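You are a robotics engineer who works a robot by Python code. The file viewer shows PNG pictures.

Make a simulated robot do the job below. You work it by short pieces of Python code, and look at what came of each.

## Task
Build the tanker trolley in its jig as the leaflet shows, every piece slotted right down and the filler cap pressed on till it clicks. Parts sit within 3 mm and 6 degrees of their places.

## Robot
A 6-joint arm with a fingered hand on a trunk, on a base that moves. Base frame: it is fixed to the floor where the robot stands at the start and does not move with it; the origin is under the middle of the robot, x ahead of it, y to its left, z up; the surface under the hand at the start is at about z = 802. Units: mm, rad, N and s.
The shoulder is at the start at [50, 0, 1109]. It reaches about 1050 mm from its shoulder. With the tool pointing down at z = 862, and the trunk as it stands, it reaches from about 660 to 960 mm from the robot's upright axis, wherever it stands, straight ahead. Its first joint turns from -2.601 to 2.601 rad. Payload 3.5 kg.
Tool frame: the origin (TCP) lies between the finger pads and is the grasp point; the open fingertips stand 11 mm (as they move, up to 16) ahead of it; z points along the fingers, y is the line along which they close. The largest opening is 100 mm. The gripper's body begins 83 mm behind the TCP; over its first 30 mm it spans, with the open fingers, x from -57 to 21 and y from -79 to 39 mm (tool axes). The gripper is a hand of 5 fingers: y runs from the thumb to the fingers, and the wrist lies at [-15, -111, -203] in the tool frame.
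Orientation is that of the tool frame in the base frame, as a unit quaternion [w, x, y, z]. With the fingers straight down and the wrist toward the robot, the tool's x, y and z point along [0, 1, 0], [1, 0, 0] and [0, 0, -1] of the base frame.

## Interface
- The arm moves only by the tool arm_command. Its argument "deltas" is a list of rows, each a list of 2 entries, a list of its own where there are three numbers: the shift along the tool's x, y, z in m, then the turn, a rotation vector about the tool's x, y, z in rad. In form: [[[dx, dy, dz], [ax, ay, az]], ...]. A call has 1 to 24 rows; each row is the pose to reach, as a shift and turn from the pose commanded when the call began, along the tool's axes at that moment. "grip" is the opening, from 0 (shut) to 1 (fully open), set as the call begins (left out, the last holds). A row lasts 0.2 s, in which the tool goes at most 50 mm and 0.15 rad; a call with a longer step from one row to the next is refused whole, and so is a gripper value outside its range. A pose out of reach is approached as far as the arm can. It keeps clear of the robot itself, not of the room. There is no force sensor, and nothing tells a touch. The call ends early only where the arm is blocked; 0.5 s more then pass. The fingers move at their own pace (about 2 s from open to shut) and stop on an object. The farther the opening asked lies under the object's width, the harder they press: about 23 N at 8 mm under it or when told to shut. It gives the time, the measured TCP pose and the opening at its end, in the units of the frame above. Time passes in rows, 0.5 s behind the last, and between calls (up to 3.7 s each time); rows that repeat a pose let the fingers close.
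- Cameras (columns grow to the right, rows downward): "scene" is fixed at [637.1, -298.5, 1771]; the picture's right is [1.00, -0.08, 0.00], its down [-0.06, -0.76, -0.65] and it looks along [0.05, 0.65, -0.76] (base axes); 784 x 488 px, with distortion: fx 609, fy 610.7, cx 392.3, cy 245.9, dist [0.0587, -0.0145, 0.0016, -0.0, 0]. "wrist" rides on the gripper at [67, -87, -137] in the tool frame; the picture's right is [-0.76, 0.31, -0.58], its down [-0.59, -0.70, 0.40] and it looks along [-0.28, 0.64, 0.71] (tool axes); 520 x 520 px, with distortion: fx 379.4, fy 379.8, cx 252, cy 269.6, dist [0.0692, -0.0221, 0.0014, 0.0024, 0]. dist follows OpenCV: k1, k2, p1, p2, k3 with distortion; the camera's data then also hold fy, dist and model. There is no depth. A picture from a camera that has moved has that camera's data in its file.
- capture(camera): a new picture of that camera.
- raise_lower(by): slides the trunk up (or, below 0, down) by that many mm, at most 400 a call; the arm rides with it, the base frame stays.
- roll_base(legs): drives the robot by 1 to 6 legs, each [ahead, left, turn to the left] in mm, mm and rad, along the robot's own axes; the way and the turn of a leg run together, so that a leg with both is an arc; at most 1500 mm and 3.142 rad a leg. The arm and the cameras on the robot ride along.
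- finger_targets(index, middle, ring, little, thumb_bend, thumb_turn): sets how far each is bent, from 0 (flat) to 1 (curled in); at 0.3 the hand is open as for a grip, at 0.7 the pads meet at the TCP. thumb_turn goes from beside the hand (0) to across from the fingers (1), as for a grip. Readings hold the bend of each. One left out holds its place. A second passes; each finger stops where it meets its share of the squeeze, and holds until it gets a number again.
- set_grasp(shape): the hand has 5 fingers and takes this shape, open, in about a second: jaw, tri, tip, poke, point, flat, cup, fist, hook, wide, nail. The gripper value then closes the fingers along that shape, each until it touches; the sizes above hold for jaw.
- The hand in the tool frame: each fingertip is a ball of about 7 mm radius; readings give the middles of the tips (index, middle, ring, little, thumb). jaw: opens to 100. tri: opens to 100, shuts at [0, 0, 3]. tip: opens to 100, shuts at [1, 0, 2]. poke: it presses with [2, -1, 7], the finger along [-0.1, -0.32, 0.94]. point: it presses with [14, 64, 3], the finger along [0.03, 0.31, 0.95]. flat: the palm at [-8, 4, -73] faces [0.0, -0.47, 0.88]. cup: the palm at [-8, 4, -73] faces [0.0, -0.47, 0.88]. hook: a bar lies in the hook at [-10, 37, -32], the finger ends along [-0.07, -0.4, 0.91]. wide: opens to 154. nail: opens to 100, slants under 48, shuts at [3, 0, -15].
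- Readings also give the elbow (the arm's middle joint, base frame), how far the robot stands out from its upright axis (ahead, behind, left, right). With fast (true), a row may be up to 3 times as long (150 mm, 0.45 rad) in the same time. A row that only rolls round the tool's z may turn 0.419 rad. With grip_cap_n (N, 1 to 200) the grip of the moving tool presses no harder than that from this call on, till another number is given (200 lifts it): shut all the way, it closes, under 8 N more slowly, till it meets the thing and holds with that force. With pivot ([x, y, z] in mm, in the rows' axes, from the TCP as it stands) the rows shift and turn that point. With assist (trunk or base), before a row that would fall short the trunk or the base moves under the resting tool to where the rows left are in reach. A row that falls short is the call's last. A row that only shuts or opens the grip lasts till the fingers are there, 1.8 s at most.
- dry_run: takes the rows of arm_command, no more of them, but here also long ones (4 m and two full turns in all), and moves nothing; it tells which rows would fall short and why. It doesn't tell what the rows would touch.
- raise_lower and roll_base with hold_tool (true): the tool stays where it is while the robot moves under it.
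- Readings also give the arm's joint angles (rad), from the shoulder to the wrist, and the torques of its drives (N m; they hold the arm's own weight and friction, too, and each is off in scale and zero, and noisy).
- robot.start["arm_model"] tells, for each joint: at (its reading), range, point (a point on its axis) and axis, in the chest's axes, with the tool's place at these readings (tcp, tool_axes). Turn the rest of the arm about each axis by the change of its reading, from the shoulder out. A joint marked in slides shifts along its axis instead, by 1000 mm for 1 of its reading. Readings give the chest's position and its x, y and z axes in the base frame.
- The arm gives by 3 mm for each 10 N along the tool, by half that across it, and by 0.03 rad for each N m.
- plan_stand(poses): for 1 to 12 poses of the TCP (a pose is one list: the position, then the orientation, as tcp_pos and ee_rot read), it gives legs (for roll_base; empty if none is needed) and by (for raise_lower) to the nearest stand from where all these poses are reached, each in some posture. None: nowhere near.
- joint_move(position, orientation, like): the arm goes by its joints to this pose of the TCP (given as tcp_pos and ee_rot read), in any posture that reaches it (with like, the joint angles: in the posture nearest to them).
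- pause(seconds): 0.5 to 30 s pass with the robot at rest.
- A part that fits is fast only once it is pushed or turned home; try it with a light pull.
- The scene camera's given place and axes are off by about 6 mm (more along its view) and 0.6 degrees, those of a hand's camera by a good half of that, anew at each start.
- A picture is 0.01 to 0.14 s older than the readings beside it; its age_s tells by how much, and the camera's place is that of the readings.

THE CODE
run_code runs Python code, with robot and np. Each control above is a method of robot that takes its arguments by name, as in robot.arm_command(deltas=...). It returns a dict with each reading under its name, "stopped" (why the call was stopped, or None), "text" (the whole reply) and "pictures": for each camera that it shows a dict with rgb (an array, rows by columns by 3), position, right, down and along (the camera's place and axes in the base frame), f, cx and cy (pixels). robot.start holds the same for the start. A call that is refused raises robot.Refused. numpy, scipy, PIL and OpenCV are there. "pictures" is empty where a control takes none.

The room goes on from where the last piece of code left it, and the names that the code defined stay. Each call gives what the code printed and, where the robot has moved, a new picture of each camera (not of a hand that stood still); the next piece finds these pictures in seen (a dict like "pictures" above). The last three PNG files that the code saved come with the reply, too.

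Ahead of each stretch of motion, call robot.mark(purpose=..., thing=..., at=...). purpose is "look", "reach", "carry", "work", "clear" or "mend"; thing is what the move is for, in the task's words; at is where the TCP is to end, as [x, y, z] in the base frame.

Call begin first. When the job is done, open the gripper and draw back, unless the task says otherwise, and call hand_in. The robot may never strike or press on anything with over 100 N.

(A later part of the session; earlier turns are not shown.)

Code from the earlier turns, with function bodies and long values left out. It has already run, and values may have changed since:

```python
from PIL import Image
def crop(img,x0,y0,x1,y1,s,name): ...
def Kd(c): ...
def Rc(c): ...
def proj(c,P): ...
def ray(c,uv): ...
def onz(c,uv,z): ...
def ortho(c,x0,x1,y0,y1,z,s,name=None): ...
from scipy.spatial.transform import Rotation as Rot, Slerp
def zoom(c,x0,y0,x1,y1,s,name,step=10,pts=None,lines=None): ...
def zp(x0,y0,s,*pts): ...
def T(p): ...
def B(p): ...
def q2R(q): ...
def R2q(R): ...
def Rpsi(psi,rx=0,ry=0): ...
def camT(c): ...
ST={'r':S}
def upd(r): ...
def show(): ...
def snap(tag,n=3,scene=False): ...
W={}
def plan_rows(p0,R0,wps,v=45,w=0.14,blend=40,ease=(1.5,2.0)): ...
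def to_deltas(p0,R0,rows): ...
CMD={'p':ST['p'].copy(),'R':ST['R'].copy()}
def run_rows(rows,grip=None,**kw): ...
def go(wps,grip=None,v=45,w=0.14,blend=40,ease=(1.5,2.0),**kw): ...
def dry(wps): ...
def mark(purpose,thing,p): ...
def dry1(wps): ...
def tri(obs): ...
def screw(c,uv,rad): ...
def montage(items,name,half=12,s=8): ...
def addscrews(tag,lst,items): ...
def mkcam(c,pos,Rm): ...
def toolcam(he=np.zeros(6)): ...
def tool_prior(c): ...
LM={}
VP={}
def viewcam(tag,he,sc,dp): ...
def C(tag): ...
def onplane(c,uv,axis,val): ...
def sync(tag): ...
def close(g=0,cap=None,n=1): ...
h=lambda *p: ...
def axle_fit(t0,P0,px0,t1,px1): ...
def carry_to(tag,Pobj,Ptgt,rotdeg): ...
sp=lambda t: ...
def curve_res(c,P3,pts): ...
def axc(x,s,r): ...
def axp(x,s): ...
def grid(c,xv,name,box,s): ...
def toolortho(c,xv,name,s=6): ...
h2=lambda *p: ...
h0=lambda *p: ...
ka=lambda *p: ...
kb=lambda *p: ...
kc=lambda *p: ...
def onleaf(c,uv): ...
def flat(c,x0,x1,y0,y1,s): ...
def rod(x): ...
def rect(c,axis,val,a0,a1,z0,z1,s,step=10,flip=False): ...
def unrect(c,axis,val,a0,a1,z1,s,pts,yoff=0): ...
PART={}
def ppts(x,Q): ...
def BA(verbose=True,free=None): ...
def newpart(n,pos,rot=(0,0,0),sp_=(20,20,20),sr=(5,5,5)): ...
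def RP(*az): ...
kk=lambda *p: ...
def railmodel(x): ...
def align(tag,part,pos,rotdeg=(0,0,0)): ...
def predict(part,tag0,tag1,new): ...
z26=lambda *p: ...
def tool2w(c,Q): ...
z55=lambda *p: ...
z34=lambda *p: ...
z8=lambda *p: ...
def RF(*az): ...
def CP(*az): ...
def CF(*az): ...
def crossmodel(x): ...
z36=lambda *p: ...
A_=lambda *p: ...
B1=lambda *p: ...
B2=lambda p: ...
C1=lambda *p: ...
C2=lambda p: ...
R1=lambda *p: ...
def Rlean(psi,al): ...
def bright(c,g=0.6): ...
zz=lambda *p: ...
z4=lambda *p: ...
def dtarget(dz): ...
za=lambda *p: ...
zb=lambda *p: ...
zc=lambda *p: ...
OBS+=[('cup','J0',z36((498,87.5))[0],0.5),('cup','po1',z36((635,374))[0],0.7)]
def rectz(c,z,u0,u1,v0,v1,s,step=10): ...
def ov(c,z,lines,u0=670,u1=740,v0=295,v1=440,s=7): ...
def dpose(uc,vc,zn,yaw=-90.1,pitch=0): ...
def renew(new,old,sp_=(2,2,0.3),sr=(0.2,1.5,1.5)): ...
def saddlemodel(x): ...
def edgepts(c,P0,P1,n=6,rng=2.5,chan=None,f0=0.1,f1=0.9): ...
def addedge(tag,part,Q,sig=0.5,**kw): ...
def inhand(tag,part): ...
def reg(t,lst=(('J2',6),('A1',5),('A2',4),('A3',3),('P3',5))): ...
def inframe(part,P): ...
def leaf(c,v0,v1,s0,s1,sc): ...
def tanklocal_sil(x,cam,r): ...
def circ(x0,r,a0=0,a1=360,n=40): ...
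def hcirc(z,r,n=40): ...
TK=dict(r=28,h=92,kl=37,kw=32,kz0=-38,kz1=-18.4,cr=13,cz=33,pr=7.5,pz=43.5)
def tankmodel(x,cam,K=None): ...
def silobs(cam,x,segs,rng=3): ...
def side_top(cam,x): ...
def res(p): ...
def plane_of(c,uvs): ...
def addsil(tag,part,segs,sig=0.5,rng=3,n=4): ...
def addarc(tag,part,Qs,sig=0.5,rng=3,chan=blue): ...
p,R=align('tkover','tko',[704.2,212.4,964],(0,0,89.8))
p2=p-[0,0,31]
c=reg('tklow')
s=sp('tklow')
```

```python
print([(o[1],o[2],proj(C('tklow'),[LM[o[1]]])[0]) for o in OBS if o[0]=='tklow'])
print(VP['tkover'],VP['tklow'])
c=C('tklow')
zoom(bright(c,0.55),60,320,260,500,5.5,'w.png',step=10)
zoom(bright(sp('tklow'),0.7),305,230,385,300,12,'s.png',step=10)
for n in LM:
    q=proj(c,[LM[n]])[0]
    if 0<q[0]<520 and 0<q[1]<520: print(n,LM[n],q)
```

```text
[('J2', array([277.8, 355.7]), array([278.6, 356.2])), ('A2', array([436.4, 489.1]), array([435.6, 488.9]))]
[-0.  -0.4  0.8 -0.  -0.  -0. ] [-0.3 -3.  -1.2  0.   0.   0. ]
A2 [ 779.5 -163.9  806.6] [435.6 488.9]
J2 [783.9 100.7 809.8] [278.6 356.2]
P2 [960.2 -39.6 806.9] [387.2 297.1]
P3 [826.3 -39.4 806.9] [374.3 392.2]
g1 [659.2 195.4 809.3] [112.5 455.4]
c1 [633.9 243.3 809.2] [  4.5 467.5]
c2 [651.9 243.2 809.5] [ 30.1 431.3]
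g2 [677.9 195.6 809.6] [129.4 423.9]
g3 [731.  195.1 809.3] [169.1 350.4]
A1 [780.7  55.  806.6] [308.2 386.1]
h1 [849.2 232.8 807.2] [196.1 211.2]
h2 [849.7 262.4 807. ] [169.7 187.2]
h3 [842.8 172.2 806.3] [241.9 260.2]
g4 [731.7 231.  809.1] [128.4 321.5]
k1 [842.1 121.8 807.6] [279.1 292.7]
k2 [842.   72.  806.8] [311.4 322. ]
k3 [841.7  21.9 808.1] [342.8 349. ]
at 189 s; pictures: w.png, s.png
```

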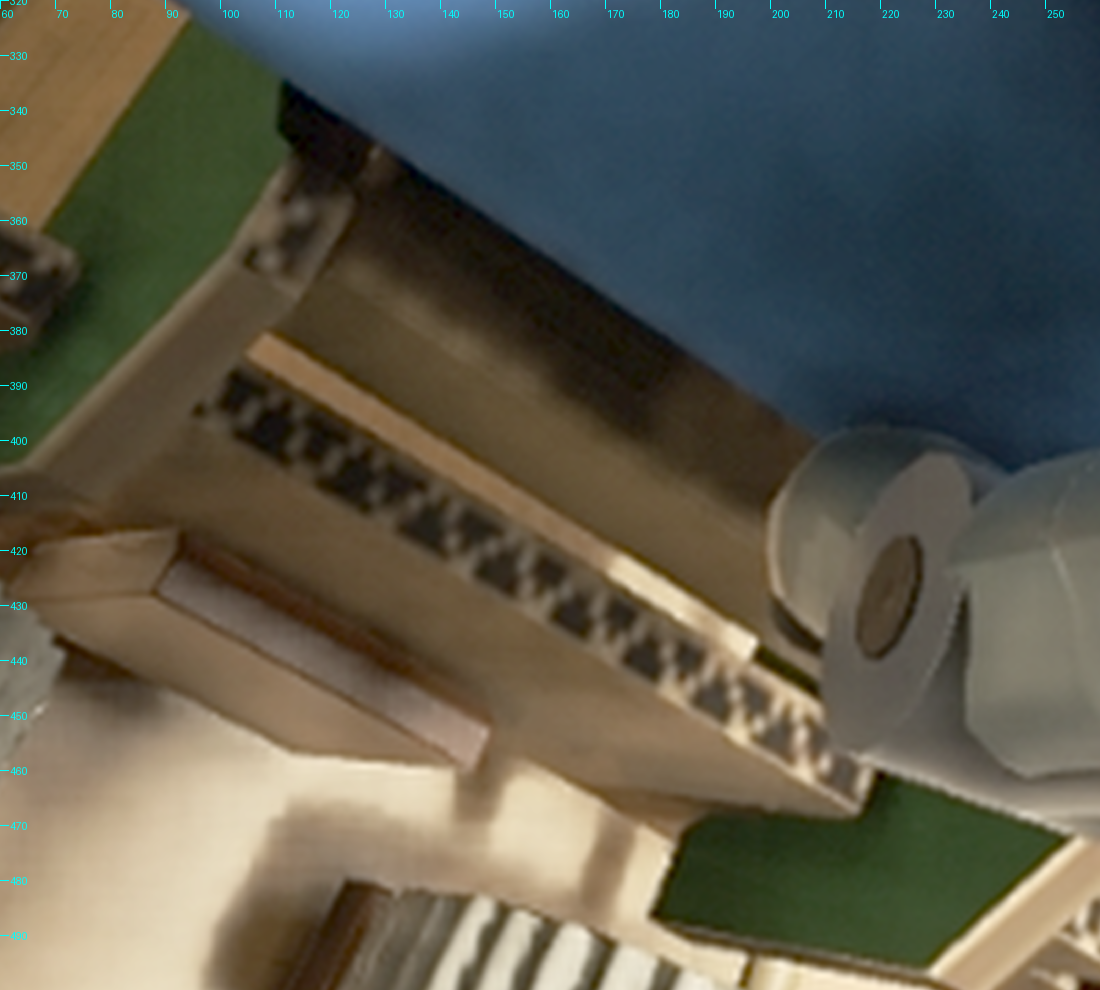

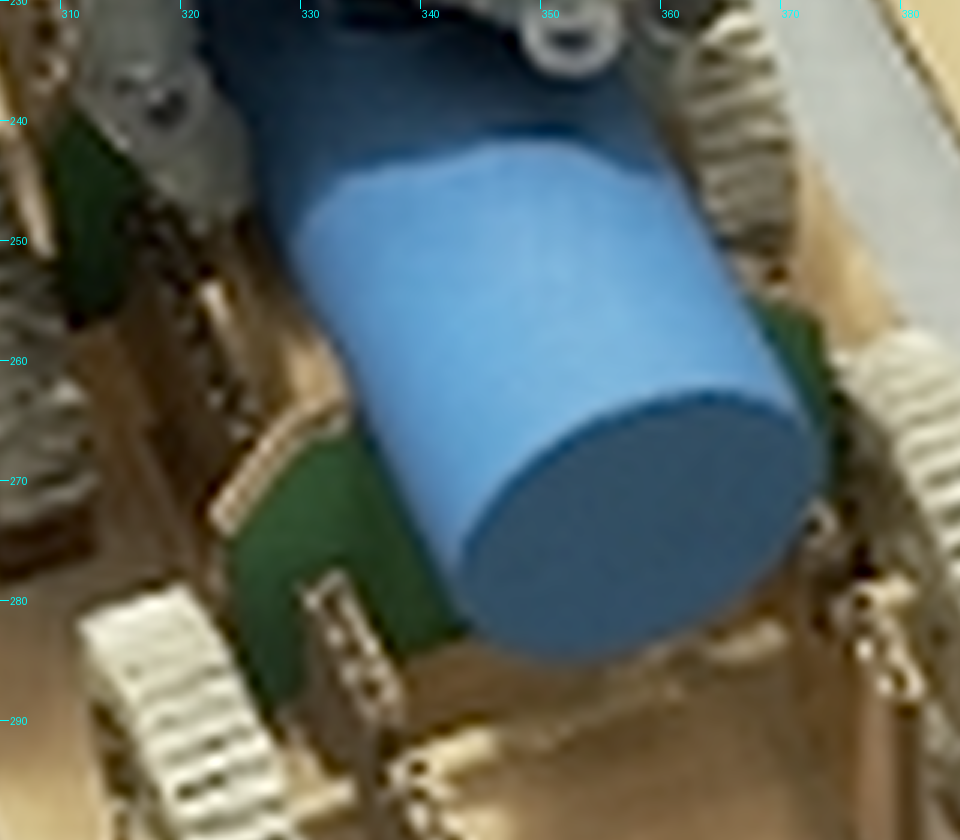

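```python
OBS[:]=[o for o in OBS if not(o[0]=='tklow' and o[1]=='J2')]
VP['tklow']=VP['tkover'].copy()
BA(free=['tklow']); c=C('tklow'); print(c['tp'])
predict('tko','tkover','tklow','tkl'); print(PART['tkl'][:3])
s=sp('tklow')
addsil('tklow','tkl',[(0,(30,80)),(1,(30,80))]); addsil('S:tklow','tkl',[(0,(-85,-60)),(1,(-85,-60))],rng=2)
addarc('S:tklow','tkl',circ(-TK['h'],TK['r']),rng=2)
BA(free=['tkl'])
# keel bottom edge and rail inner top edge
for uv in [(120,387.5),(150,404.5),(180,422.5)]:
    print('keel edge if z', [np.round(onz(c,[uv],z)[0],1).tolist() for z in (888,890,892)])
for uv in [(110,388.5),(150,412),(190,437.5)]:
    print('rail inner top',np.round(onz(c,[uv],886)[0],1))
L=tankmodel(PART['tkl'],c)+[proj(c,[[u,v,886] for v in (180,210,250)]) for u in (666,671.2)]
zoom(bright(c,0.55),60,320,260,500,5.5,'w.png',step=10,lines=L)
```

```text
cost 0.7
views {'tklow': [-0.7, 0.2, -0.9]}
[706.7 213.  932.1]
[703.8 214.  930.8]
tklow 0 30 80 [0.9 1.1 1.8 1.6]
tklow 1 30 80 [0.7 0.6 1.7 2.2]
S:tklow 0 -85 -60 [0.4 0.1 0.2 0.2]
S:tklow 1 -85 -60 [-0.1  0.3  0.5  0.7]
S:tklow arc [np.float64(-2.0), np.float64(0.2), np.float64(0.2), np.float64(0.4), np.float64(0.6), np.float64(0.7), np.float64(0.7), np.float64(-1.9), np.float64(-0.7), np.float64(-0.3), np.float64(0.0), np.float64(-0.2), np.float64(-0.2), np.float64(-0.2), np.float64(-0.1), np.float64(-0.1), np.float64(0.1), np.float64(-0.1), np.float64(0.0)]
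S:tklow tkl [0.3, 0.0, 0.1, 0.1]
S:tklow tkl [-0.2, 0.1, 0.3, 0.5]
S:tklow tkl [-2.3, -0.1, -0.2, 0.0, 0.3, 0.4, 0.5, -2.0, -0.6, -0.1, 0.2, -0.1, -0.1, -0.1, -0.1, -0.1, 0.1, -0.1, -0.1]
tklow tkl [-0.0, -0.1, 0.3, -0.2]
tklow tkl [-0.5, -0.7, 0.2, 0.5]
cost 16.2
views {}
tkl [704.2 214.4 930.7] [2.8, 1.62, 90.17] sd [0.3 1.  0.7] [4.91, 4.63, 0.21]
keel edge if z [[672.1, 240.5, 888.0], [671.6, 241.1, 890.0], [671.0, 241.7, 892.0]]
keel edge if z [[672.5, 224.3, 888.0], [672.0, 225.1, 890.0], [671.4, 226.0, 892.0]]
keel edge if z [[672.7, 206.7, 888.0], [672.1, 207.7, 890.0], [671.6, 208.7, 892.0]]
rail inner top [670.2 243.5 886. ]
rail inner top [670.3 221.8 886. ]
rail inner top [669.9 197.5 886. ]
at 189 s; pictures: w.png
```

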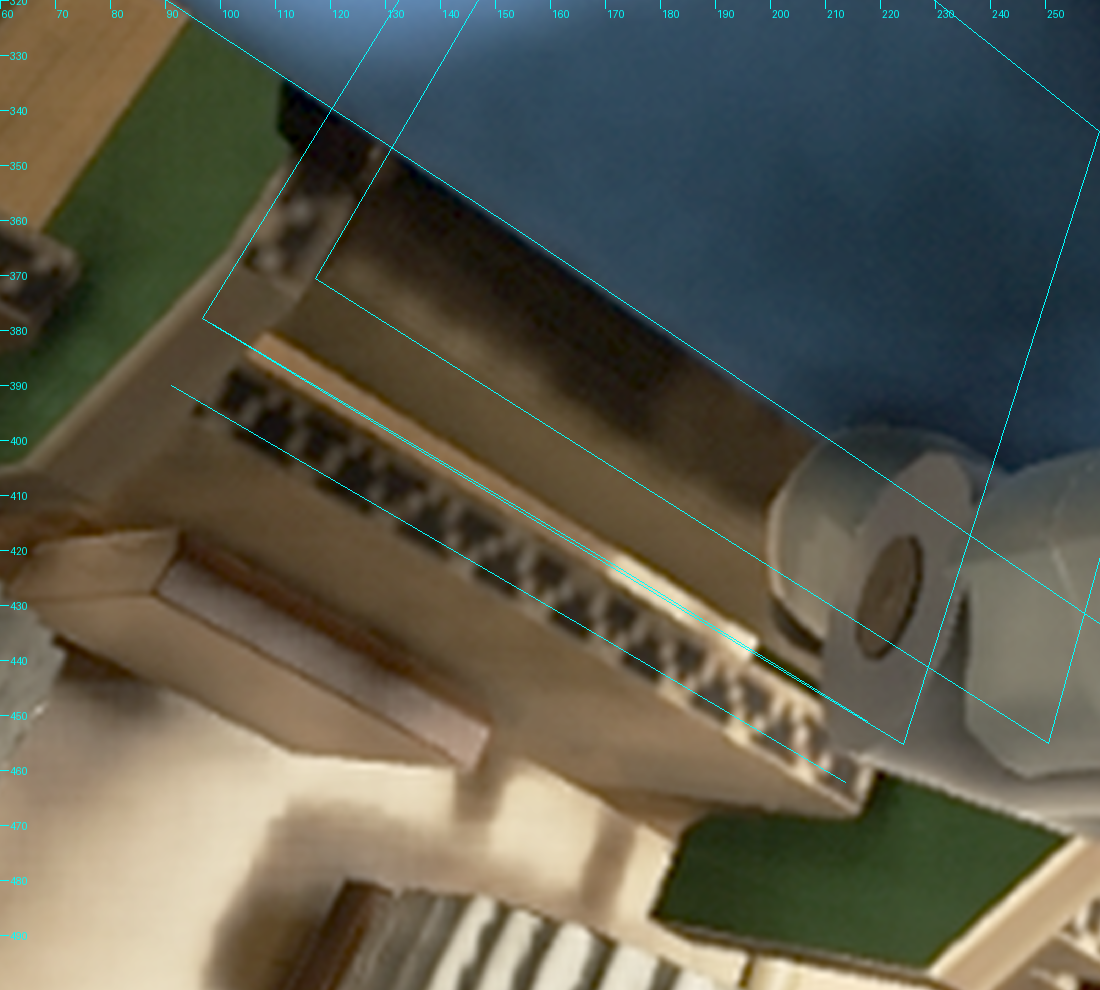

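```python
off0=ST['p']-CMD['p']; print(off0)
p=CMD['p']+[-0.4,-1.3,-1.5]; 
r=go([(p,CMD['R'],3),(p-[0,0,9.5],CMD['R'],3)],blend=5,ease=(1,1))
show()
snap('tkset',3,True); W['tkset']['sig']=(1.2,0.002)
c=reg('tkset',[('A2',4),('A3',3),('P3',5)]); s=sp('tkset')
print(c['tp'],ST['p']-c['tp'])
predict('tkl','tklow','tkset','tks'); print(PART['tks'][:3])
zoom(c,0,120,440,520,2.6,'w.png',step=20,lines=tankmodel(PART['tks'],c))
zoom(s,280,190,420,330,7,'s.png',step=10,lines=tankmodel(PART['tks'],s))
```

```text
[ 0.4  1.5 -1.7]
err p [ 0.7 -0.1  1.3] rot(deg, table axes) [0.08, 0.04, 0.4]
tcp [707.4 210.  924.6] psi -0.83 zaxis [-0.0366, -0.1153, -0.9927] grip 50.8 tri stopped None t 189.9
  q [-0.298, 1.506, 0.0, 0.035, -0.326, -0.965, 0.386] tq [0.89, 6.56, 1.08, -0.75, -0.25, 0.09, -0.19] base [35.4, 89.0, 0.341] chest [36.0, 88.0, 1166.5]
  tips [[8.7, 31.5, 3.0], [-9.7, 31.3, 3.3], [-23.3, -19.4, -54.8], [-31.6, -16.6, -62.7], [-1.6, -35.9, 3.4]] bend [0.51, 0.5, 1.0, 1.0, 0.49, 1.0]
screws ['A2']
cost 0.4
views {'tkset': [-0.5, 0.2, -0.6]}
[706.6 210.9 924.6] [ 0.8 -0.9 -0. ]
[704.1 212.3 923.2]
at 190 s; pictures: scene, wrist, w.png, s.png
```

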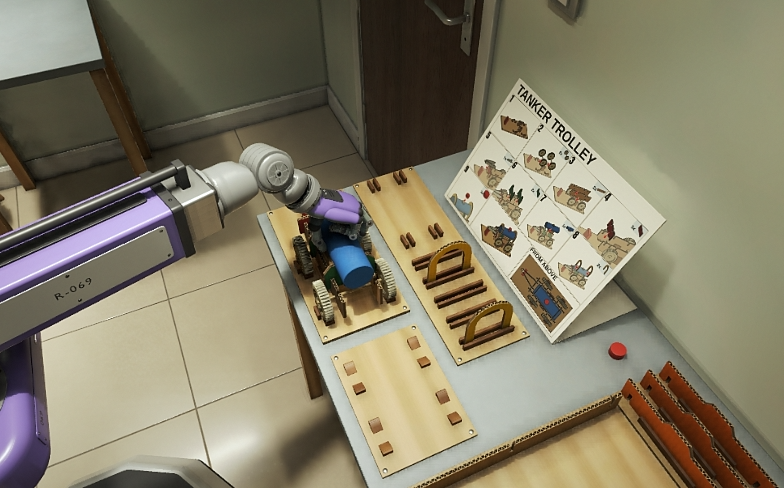

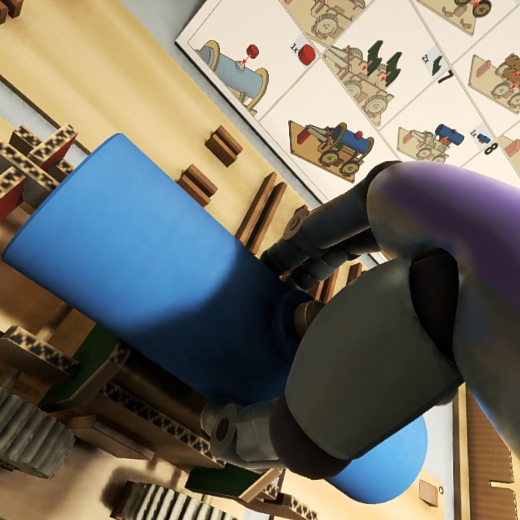

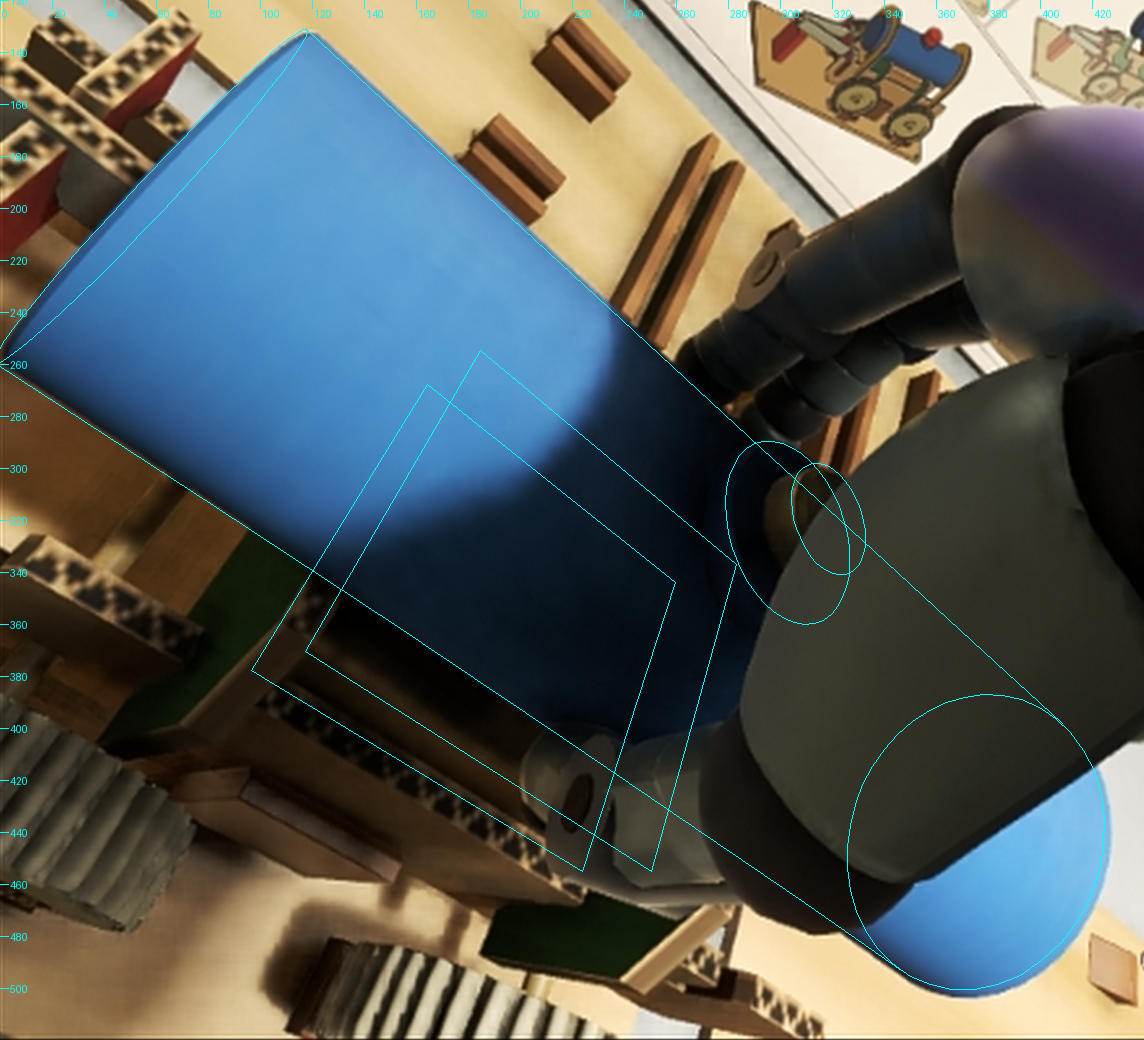

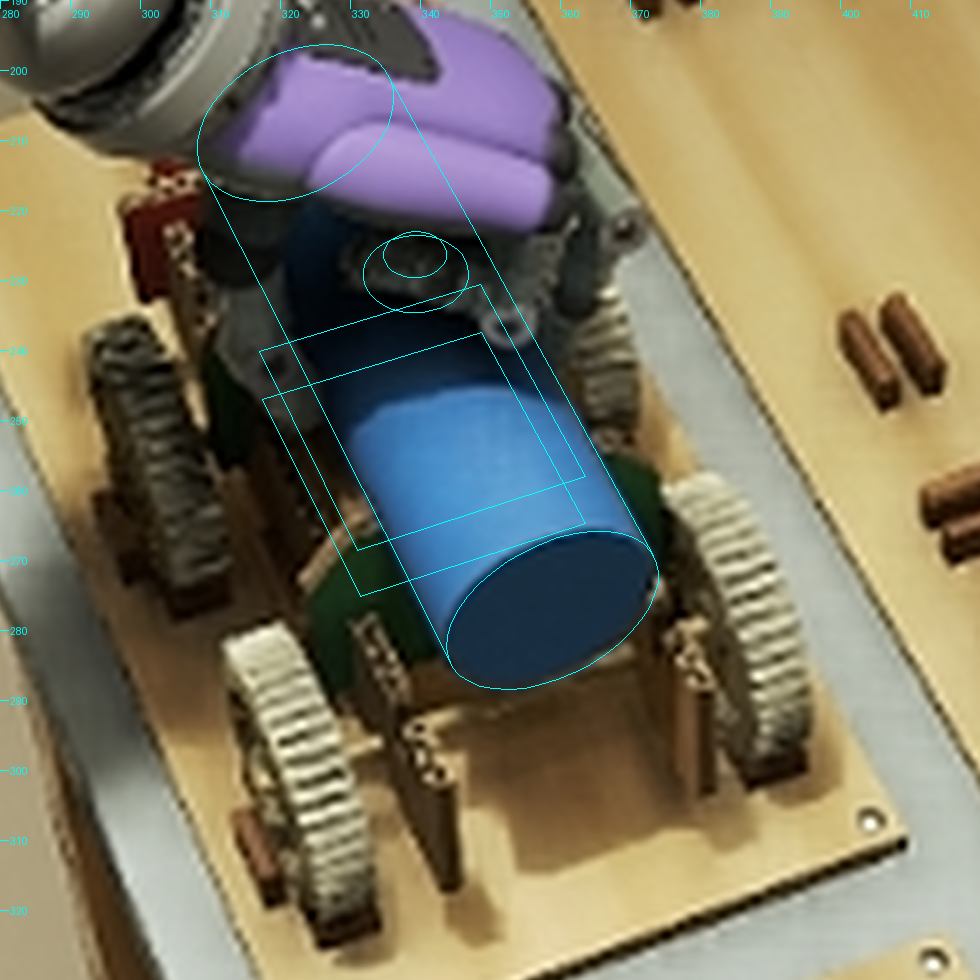

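```python
for al in (0,5,10):
    R=Rlean(-90,al); print(al,np.round(R,2).tolist())
    print(' h1',dry1([([707,210,990],CMD['R']),([893,132.5,945],R),([893,132.5,904],R)]))
    print(' front',dry1([([707,210,990],CMD['R']),([893,132.5,945],R),([893,132.5,1060],R),([704,290.5,1070],R),([704,290.5,965],R)]))
    print(' h2',dry1([([707,210,990],CMD['R']),([893,-18,945],R),([893,-18,904],R)]))
    print(' rear',dry1([([707,210,990],CMD['R']),([893,-18,945],R),([893,-18,1060],R),([704,134.5,1070],R),([704,134.5,965],R)]))
print([k for k in PART])
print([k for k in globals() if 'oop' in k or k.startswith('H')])
```

```text
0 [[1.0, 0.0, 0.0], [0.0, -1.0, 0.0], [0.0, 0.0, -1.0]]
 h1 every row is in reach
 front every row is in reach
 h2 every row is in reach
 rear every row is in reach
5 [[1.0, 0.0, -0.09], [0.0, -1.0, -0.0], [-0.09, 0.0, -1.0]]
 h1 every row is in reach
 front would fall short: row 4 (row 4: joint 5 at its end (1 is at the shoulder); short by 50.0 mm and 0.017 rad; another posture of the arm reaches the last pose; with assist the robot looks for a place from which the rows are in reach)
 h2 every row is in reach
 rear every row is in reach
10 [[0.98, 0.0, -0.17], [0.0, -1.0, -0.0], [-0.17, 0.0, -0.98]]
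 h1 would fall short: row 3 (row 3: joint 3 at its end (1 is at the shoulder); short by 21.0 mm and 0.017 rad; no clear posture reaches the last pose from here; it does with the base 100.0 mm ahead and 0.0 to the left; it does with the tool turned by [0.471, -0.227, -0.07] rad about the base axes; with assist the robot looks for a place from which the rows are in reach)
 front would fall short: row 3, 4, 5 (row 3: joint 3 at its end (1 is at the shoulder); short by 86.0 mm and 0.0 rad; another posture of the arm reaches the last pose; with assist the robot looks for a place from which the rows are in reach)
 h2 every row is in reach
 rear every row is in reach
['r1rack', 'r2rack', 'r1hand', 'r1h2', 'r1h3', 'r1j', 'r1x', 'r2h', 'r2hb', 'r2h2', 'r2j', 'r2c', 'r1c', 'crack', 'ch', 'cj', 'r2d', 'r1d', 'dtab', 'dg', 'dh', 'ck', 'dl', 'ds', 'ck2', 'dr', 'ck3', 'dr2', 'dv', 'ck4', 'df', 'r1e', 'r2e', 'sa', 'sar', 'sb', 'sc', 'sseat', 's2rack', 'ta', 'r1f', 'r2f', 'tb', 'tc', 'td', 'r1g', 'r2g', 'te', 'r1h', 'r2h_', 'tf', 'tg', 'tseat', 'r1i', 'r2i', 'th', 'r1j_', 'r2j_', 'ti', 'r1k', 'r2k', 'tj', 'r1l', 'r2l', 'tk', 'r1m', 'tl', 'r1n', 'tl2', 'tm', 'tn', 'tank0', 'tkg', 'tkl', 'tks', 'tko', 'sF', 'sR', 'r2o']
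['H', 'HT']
at 190 s; pictures: scene, wrist
```

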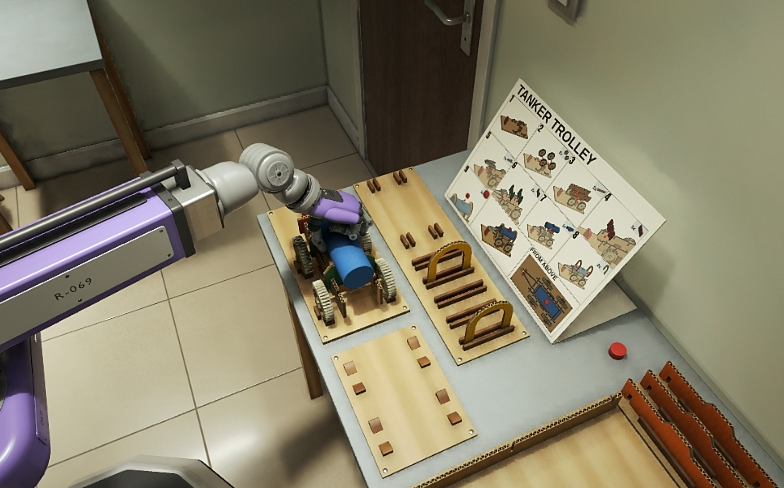

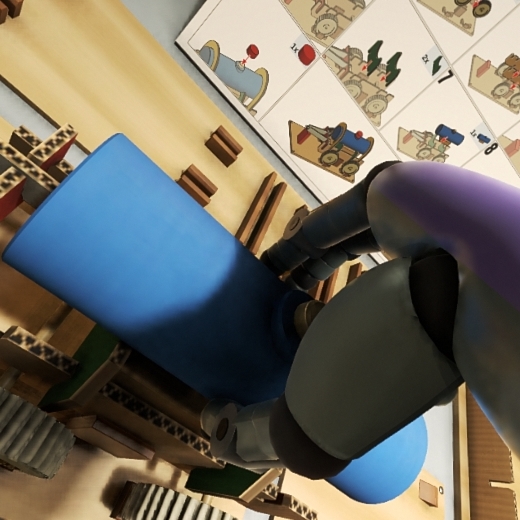

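```python
for al in (0,-6):
    R=Rlean(-90,al); print(al,np.round(R,2).tolist())
    print(' front',dry1([([707,210,990],CMD['R']),([893,132.5,945],R),([893,132.5,904],R),([893,132.5,1060],R),([704,290.5,1070],R),([704,290.5,1090],R),([704,290.5,1110],R),([704,290.5,955],R)]))
    print(' rear',dry1([([707,210,990],CMD['R']),([893,-18,945],R),([893,-18,904],R),([893,-18,1060],R),([704,134.5,1090],R),([704,134.5,955],R)]))
s=sp('tkset')
a=rect(bright(s,0.8),1,132.5-2.6,830,956,795,920,6); b=rect(bright(s,0.8),1,-18-2.6,830,956,795,920,6)
Image.fromarray(np.hstack([a,b])).save('s.png')
for t in W:
    c=C(t); q=proj(c,[[893,132.5,860],[893,-18,860]])
    print(t,np.round(c['position']),np.round(q).tolist())
```

```text
0 [[1.0, 0.0, 0.0], [0.0, -1.0, 0.0], [0.0, 0.0, -1.0]]
 front would fall short: row 6, 7 (row 6: joint 5 at its end (1 is at the shoulder); short by 11.0 mm and 0.017 rad; another posture of the arm reaches the last pose; with assist the robot looks for a place from which the rows are in reach)
 rear every row is in reach
-6 [[0.99, 0.0, 0.1], [0.0, -1.0, 0.0], [0.1, 0.0, -0.99]]
 front every row is in reach
 rear every row is in reach
start [ 582. -339. 1276.] [[312.0, 295.0], [-361.0, 15.0]]
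s1 [ 751. -115. 1276.] [[-222.0, 169.0], [-36.0, 277.0]]
s2 [ 672.  -64. 1171.] [[184.0, 199.0], [226.0, 331.0]]
a1pre [ 640.  -72. 1046.] [[424.0, 358.0], [423.0, 574.0]]
scene [ 491. -498. 1766.] [[449.0, 260.0], [489.0, 320.0]]
a1grip [632. -84. 979.] [[513.0, 333.0], [555.0, 578.0]]
a1over [ 632.  187. 1016.] [[488.0, 914.0], [-12595.0, -101951.0]]
a1set [633. 191. 984.] [[557.0, 913.0], [-175849.0, -892367.0]]
a1mend [618. 186. 971.] [[539.0, 823.0], [-3777085.0, -17464655.0]]
a1open [615. 186. 964.] [[515.0, 752.0], [-14822886.0, -63353225.0]]
a2pre [ 681.  -48. 1060.] [[-69.0, -36.0], [152.0, 145.0]]
a2grip [ 677.  -47. 1011.] [[-62.0, -130.0], [186.0, 94.0]]
a2over [ 677.  218. 1048.] [[281.0, 235.0], [408.0, 340.0]]
a2set [ 678.  218. 1016.] [[310.0, 224.0], [444.0, 340.0]]
r1pre [ 775.  404. 1016.] [[479.0, 476.0], [601.0, 568.0]]
r1grip [775. 402. 978.] [[552.0, 479.0], [680.0, 579.0]]
r1grip2 [774. 402. 981.] [[542.0, 472.0], [668.0, 571.0]]
r1over [ 655.  289. 1038.] [[358.0, 259.0], [469.0, 353.0]]
r1lift [ 775.  402. 1023.] [[474.0, 477.0], [599.0, 567.0]]
r1over2 [ 655.  287. 1035.] [[362.0, 261.0], [476.0, 357.0]]
r1al [ 636.  266. 1023.] [[386.0, 304.0], [509.0, 429.0]]
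r1in [ 638.  269. 1002.] [[410.0, 287.0], [539.0, 415.0]]
r1in2 [ 639.  271. 1002.] [[408.0, 283.0], [538.0, 406.0]]
r1rel [ 639.  270. 1001.] [[409.0, 282.0], [539.0, 406.0]]
r1back [639. 262. 999.] [[403.0, 273.0], [533.0, 399.0]]
r2pre [ 841.  397. 1011.] [[498.0, 599.0], [639.0, 683.0]]
r2lift [ 748.  364. 1084.] [[363.0, 418.0], [478.0, 501.0]]
r2base [ 738.  311. 1082.] [[320.0, 374.0], [441.0, 462.0]]
r2over [ 588.  285. 1033.] [[373.0, 200.0], [470.0, 292.0]]
r2in [ 587.  286. 1006.] [[395.0, 185.0], [495.0, 283.0]]
r2rel [ 588.  285. 1006.] [[394.0, 185.0], [495.0, 283.0]]
cpre [ 829.   -6. 1012.] [[260.0, 268.0], [114.0, 622.0]]
cgrip [828.  -2. 970.] [[312.0, 240.0], [173.0, 691.0]]
cover [ 639.  238. 1058.] [[366.0, 968.0], [-989.0, -285173.0]]
cin [ 642.  237. 1018.] [[379.0, 765.0], [-2431046.0, -39837050.0]]
cup [ 643.  238. 1063.] [[356.0, 969.0], [2609.0, -315062.0]]
dbase [ 748.  354. 1063.] [[52662.0, -227438.0], [-77658.0, 276366.0]]
dpre [924. 319. 959.] [[593.0, -11.0], [692.0, -248.0]]
ddown [936. 317. 916.] [[708.0, -137.0], [587.0, -158.0]]
dgrip [936. 317. 916.] [[709.0, -138.0], [587.0, -158.0]]
dover [ 602.  501. 1023.] [[370.0, 382.0], [410.0, 455.0]]
dlow [ 610.  503. 1019.] [[391.0, 372.0], [433.0, 443.0]]
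dseat [610. 504. 994.] [[413.0, 372.0], [453.0, 446.0]]
drel [610. 504. 993.] [[414.0, 371.0], [454.0, 445.0]]
dre [610. 504. 993.] [[413.0, 371.0], [454.0, 445.0]]
dlev [ 613.  489. 1019.] [[441.0, 374.0], [499.0, 451.0]]
dmid [ 614.  489. 1012.] [[447.0, 375.0], [505.0, 453.0]]
dfin [ 613.  489. 1006.] [[453.0, 373.0], [512.0, 452.0]]
sapre [ 962.  268. 1016.] [[260.0, 281.0], [314.0, 148.0]]
sagrip [963. 267. 969.] [[321.0, 244.0], [363.0, 104.0]]
saover [ 774.  338. 1057.] [[25.0, 38.0], [145.0, -22.0]]
salow [ 768.  343. 1047.] [[43.0, 38.0], [162.0, -11.0]]
sain [ 769.  343. 1016.] [[52.0, -9.0], [177.0, -47.0]]
sarel [ 769.  344. 1015.] [[53.0, -8.0], [177.0, -45.0]]
sbpre [ 964.  120. 1003.] [[142.0, 650.0], [277.0, 274.0]]
sbgrip [962. 118. 970.] [[186.0, 690.0], [318.0, 244.0]]
sbover [ 768.  257. 1053.] [[-85.0, 94.0], [103.0, 17.0]]
sblow [ 792.  243. 1047.] [[-182.0, 107.0], [22.0, -26.0]]
sbmid [ 798.  240. 1038.] [[-237.0, 108.0], [-21.0, -45.0]]
sbfix [ 775.  263. 1041.] [[-88.0, 71.0], [107.0, 9.0]]
sbmid2 [ 775.  258. 1035.] [[-92.0, 52.0], [110.0, -15.0]]
sbmid3 [ 769.  261. 1036.] [[-64.0, 54.0], [131.0, -2.0]]
sbin [ 778.  257. 1010.] [[-85.0, -8.0], [134.0, -54.0]]
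sbfix2 [ 770.  245. 1027.] [[-92.0, 34.0], [119.0, -50.0]]
sbin2 [ 771.  254. 1005.] [[-98.0, -7.0], [124.0, -64.0]]
sbrel [ 772.  253. 1011.] [[-96.0, 5.0], [123.0, -56.0]]
sbnud [ 774.  259. 1021.] [[-77.0, 27.0], [125.0, -38.0]]
sbback [ 772.  255. 1021.] [[-90.0, 26.0], [120.0, -40.0]]
sbre [ 766.  258. 1027.] [[-72.0, 42.0], [128.0, -18.0]]
sblev [ 785.  262. 1012.] [[-74.0, -14.0], [140.0, -53.0]]
sbin3 [ 785.  263. 1003.] [[-69.0, -30.0], [146.0, -63.0]]
sbrel2 [ 785.  262. 1002.] [[-69.0, -35.0], [148.0, -67.0]]
tkpre [ 987.  -67. 1021.] [[19641684.0, -44650902.0], [36.0, 804.0]]
tkgrip [986. -69. 970.] [[-399523.0, 1209879.0], [118.0, 937.0]]
tklift [986. -70. 986.] [[-10127999.0, 27493466.0], [80.0, 899.0]]
tkside [ 746.  290. 1103.] [[246.0, 357.0], [355.0, 443.0]]
tkover [ 622.  291. 1105.] [[281.0, 256.0], [366.0, 337.0]]
tklow [ 627.  294. 1058.] [[327.0, 232.0], [415.0, 323.0]]
tkset [ 627.  292. 1050.] [[331.0, 228.0], [419.0, 320.0]]
at 190 s; pictures: scene, wrist, s.png
```

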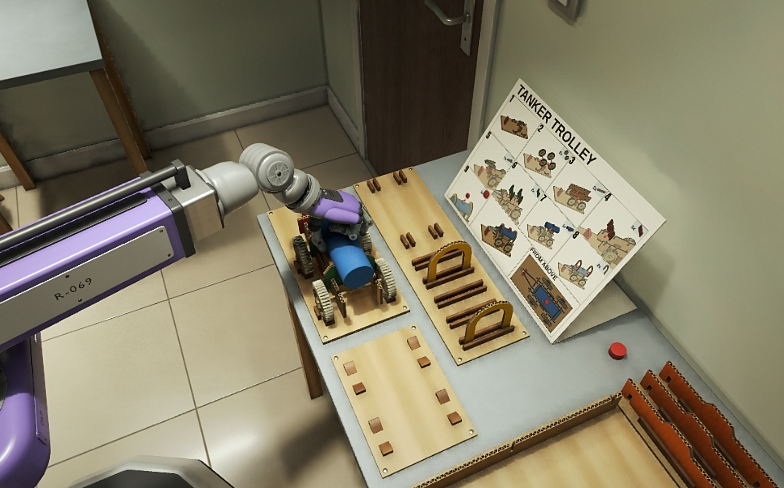

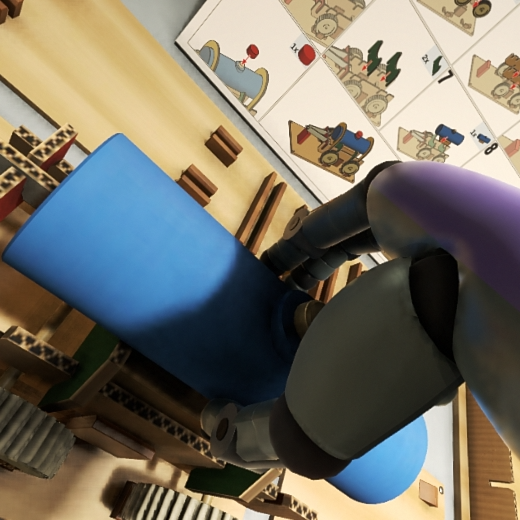

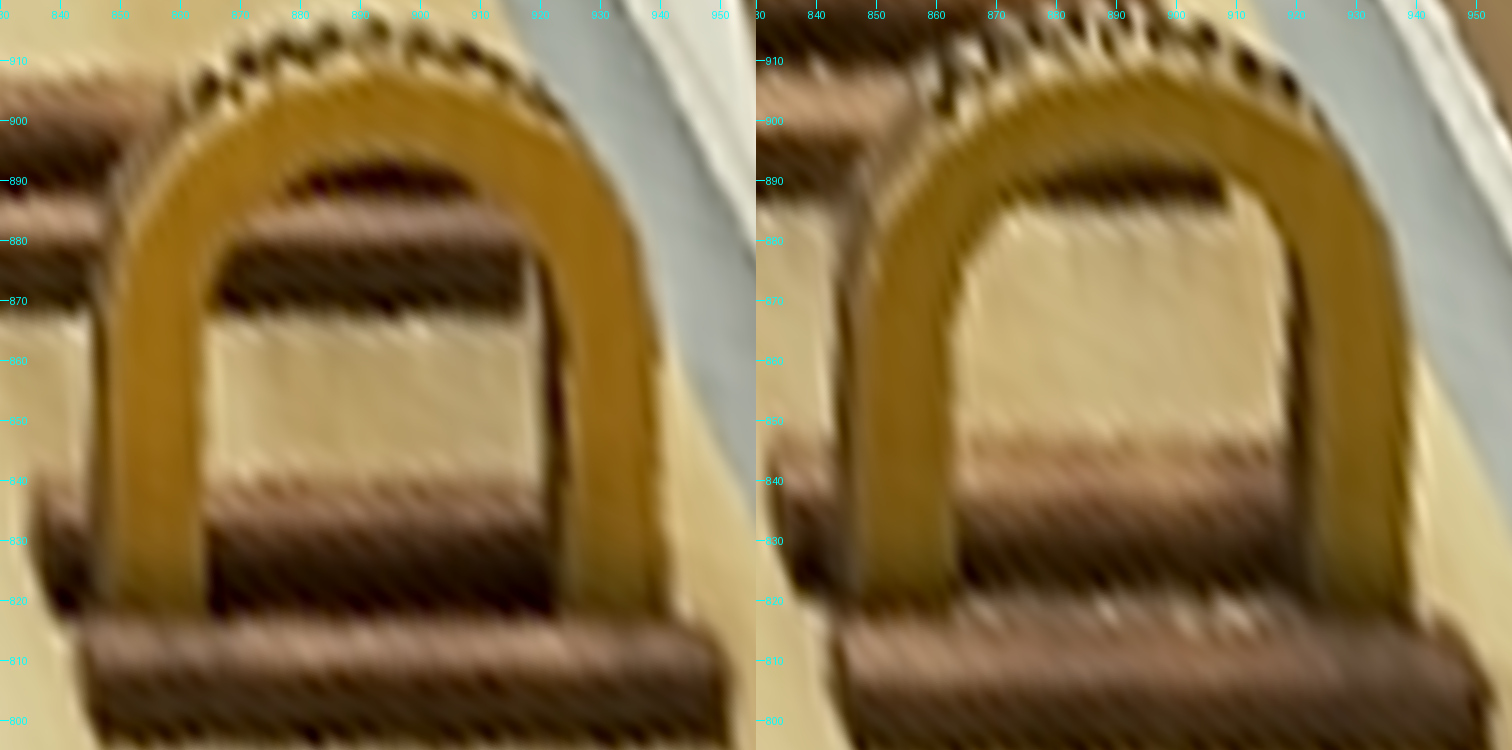

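```python
ims=[]
for t,v in [('sapre',132.5+2.6),('sbpre',-18+2.6),('cpre',132.5-2.6),('r1over',132.5+2.6),('s2',132.5-2.6),('s2',-18-2.6)]:
    ims.append(rect(bright(C(t),0.7),1,v,830,956,795,920,4))
Image.fromarray(np.vstack([np.hstack(ims[:3]),np.hstack(ims[3:])])).save('s.png')
```

```text
at 190 s; pictures: s.png
```

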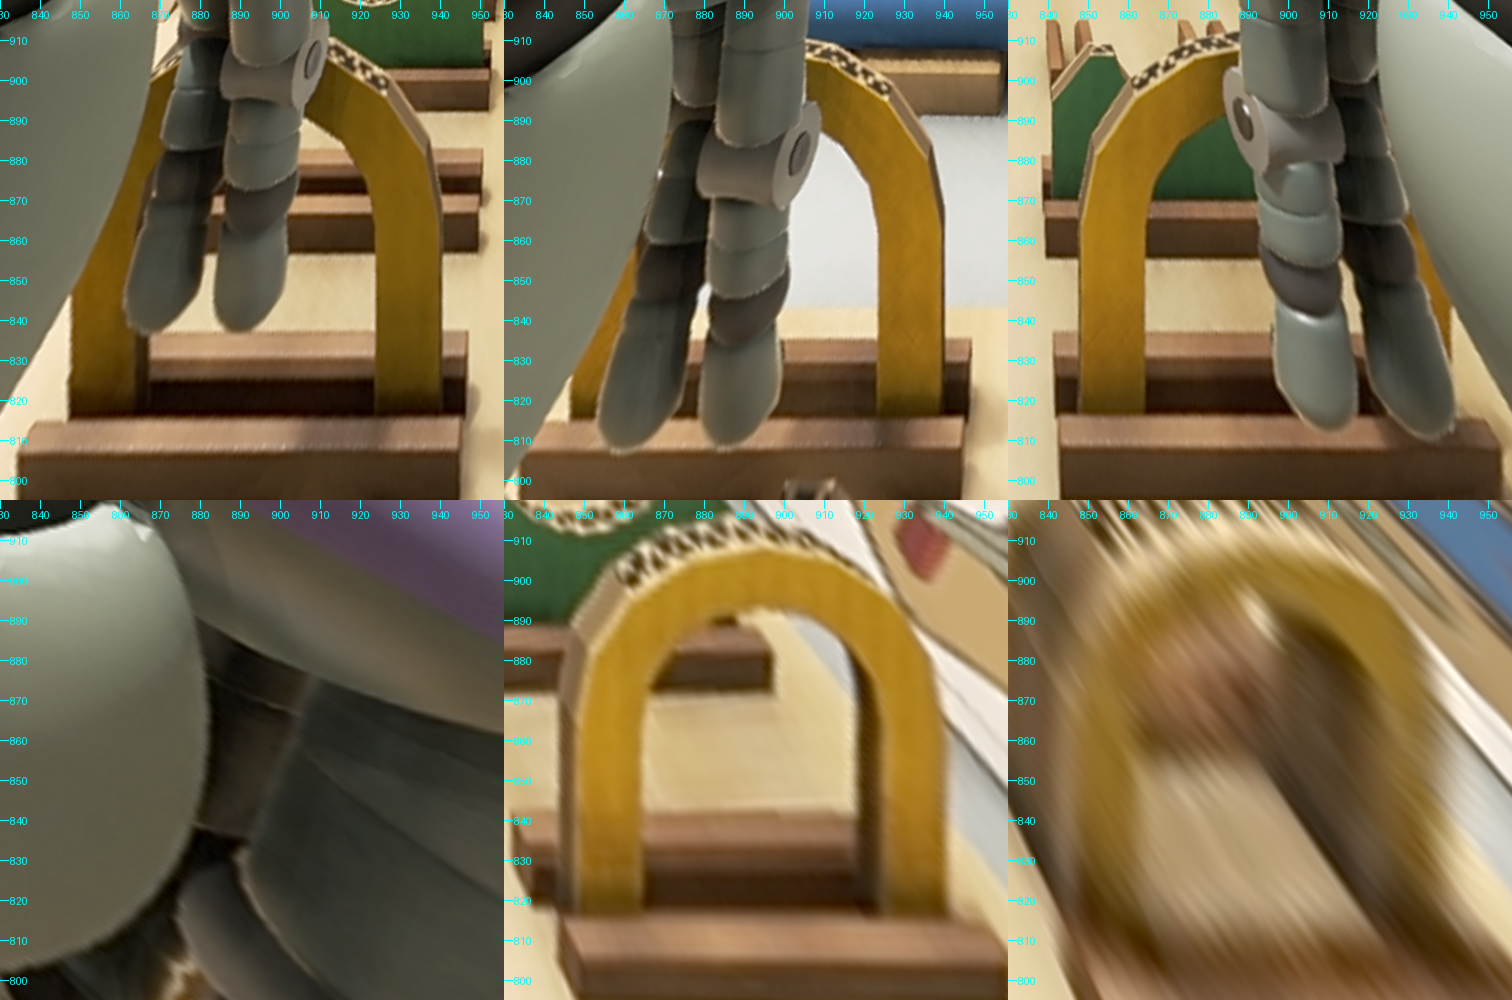

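```python
HO=dict(R=45.7,r=30.2,zc=56.2,zb=0.0)
def hoopline(K=None):
    K=K or HO; a=np.linspace(0,np.pi,9)
    o=[(K['R'],K['zb'])]+[(K['R']*np.cos(t),K['zc']+K['R']*np.sin(t)) for t in a]+[(-K['R'],K['zb'])]
    i=[(K['r'],K['zb'])]+[(K['r']*np.cos(t),K['zc']+K['r']*np.sin(t)) for t in a]+[(-K['r'],K['zb'])]
    return o+i[::-1]+[o[0]]
def hoopmodel(x,cam):
    Q=CP(*hoopline()); return [proj(cam,ppts(x,Q)),proj(cam,ppts(x,Q*[1,-1,1]))]
Rh=Rlean(-87,-6)
p0=CMD['p'].copy(); R0=CMD['R'].copy()
mark('clear','tank',[p0[0]+4,p0[1]+3,985])
rows=[(p0+[0,0,1.5],R0),(p0+[0,0,2.5],R0),(p0+[0,0,3],R0)]+plan_rows(p0+[0,0,3],R0,[(p0+[1,1,30],R0,18),([p0[0]+4,p0[1]+3,985],R0,30)],ease=(1.5,1))
r=run_rows(rows,grip=0.72)
show()
mark('reach','yellow hoop 1',[890,130.8,904])
r=go([([770,195,1005],Rpsi(-28,3,0)),([875,138,985],Rlean(-80,-5)),([889,130.8,950],Rh,30),([890,130.8,930],Rh,20)],grip=0.14)
show()
snap('h1pre',3,True); W['h1pre']['sig']=(1.2,0.002)
c=C('h1pre')
print({n:np.round(proj(c,[LM[n]])[0]).tolist() for n in LM if n[0] in 'JAP' and (np.abs(proj(c,[LM[n]])[0]-260)<260).all()})
newpart('h1r',[894,132.5,806.8],sp_=(2,2,0.3),sr=(3,0.3,2))
zoom(c,0,0,520,520,2,'w.png',step=20,lines=hoopmodel(PART['h1r'],c),pts=[proj(c,[LM[n]])[0] for n in LM if n[0] in 'JAP'])
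s=sp('h1pre'); zoom(s,280,190,420,330,7,'s.png',step=10,lines=tankmodel(np.r_[704.2,212.4,922.8,0,0,np.radians(89.8)],s))
```

```text
err p [-0.3  0.1 -1.4] rot(deg, table axes) [0.17, 0.11, 0.39]
tcp [710.3 213.2 983.6] psi -0.83 zaxis [-0.0378, -0.1137, -0.9928] grip 72.7 tri stopped None t 191.7
  q [-0.3, 1.621, 0.0, 0.038, -0.304, -1.077, 0.346] tq [1.09, 9.81, 0.97, 0.95, -0.42, 0.54, -0.26] base [35.4, 89.0, 0.341] chest [36.5, 88.3, 1166.3]
  tips [[9.2, 43.7, 3.6], [-8.7, 42.6, 3.6], [-23.8, -16.5, -41.1], [-33.0, -16.6, -48.9], [-0.8, -43.2, 3.9]] bend [0.41, 0.41, 0.94, 0.96, 0.41, 0.99]
err p [ 0.6  1.1 -1.5] rot(deg, table axes) [-0.12, 0.28, 0.06]
tcp [890.6 131.9 928.5] psi -86.94 zaxis [0.0994, 0.0035, -0.995] grip 13.3 tri stopped None t 195.7
  q [-0.227, 1.524, 0.0, 0.276, -0.651, -1.559, 1.799] tq [1.3, 13.71, 1.21, -1.19, -0.84, -0.17, -0.26] base [35.4, 89.0, 0.341] chest [37.0, 86.5, 1166.3]
  tips [[7.6, 13.7, 4.3], [-8.6, 14.8, 3.2], [-22.5, -15.9, -40.9], [-33.0, -16.6, -48.9], [0.0, -15.6, 2.6]] bend [0.64, 0.65, 0.94, 0.96, 0.65, 1.0]
{'A0': [449.0, 477.0], 'A2': [360.0, 228.0], 'A3': [451.0, 300.0], 'J2': [301.0, 432.0], 'P2': [193.0, 193.0], 'P3': [303.0, 275.0], 'A1': [316.0, 383.0]}
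at 196 s; pictures: scene, wrist, w.png, s.png
```

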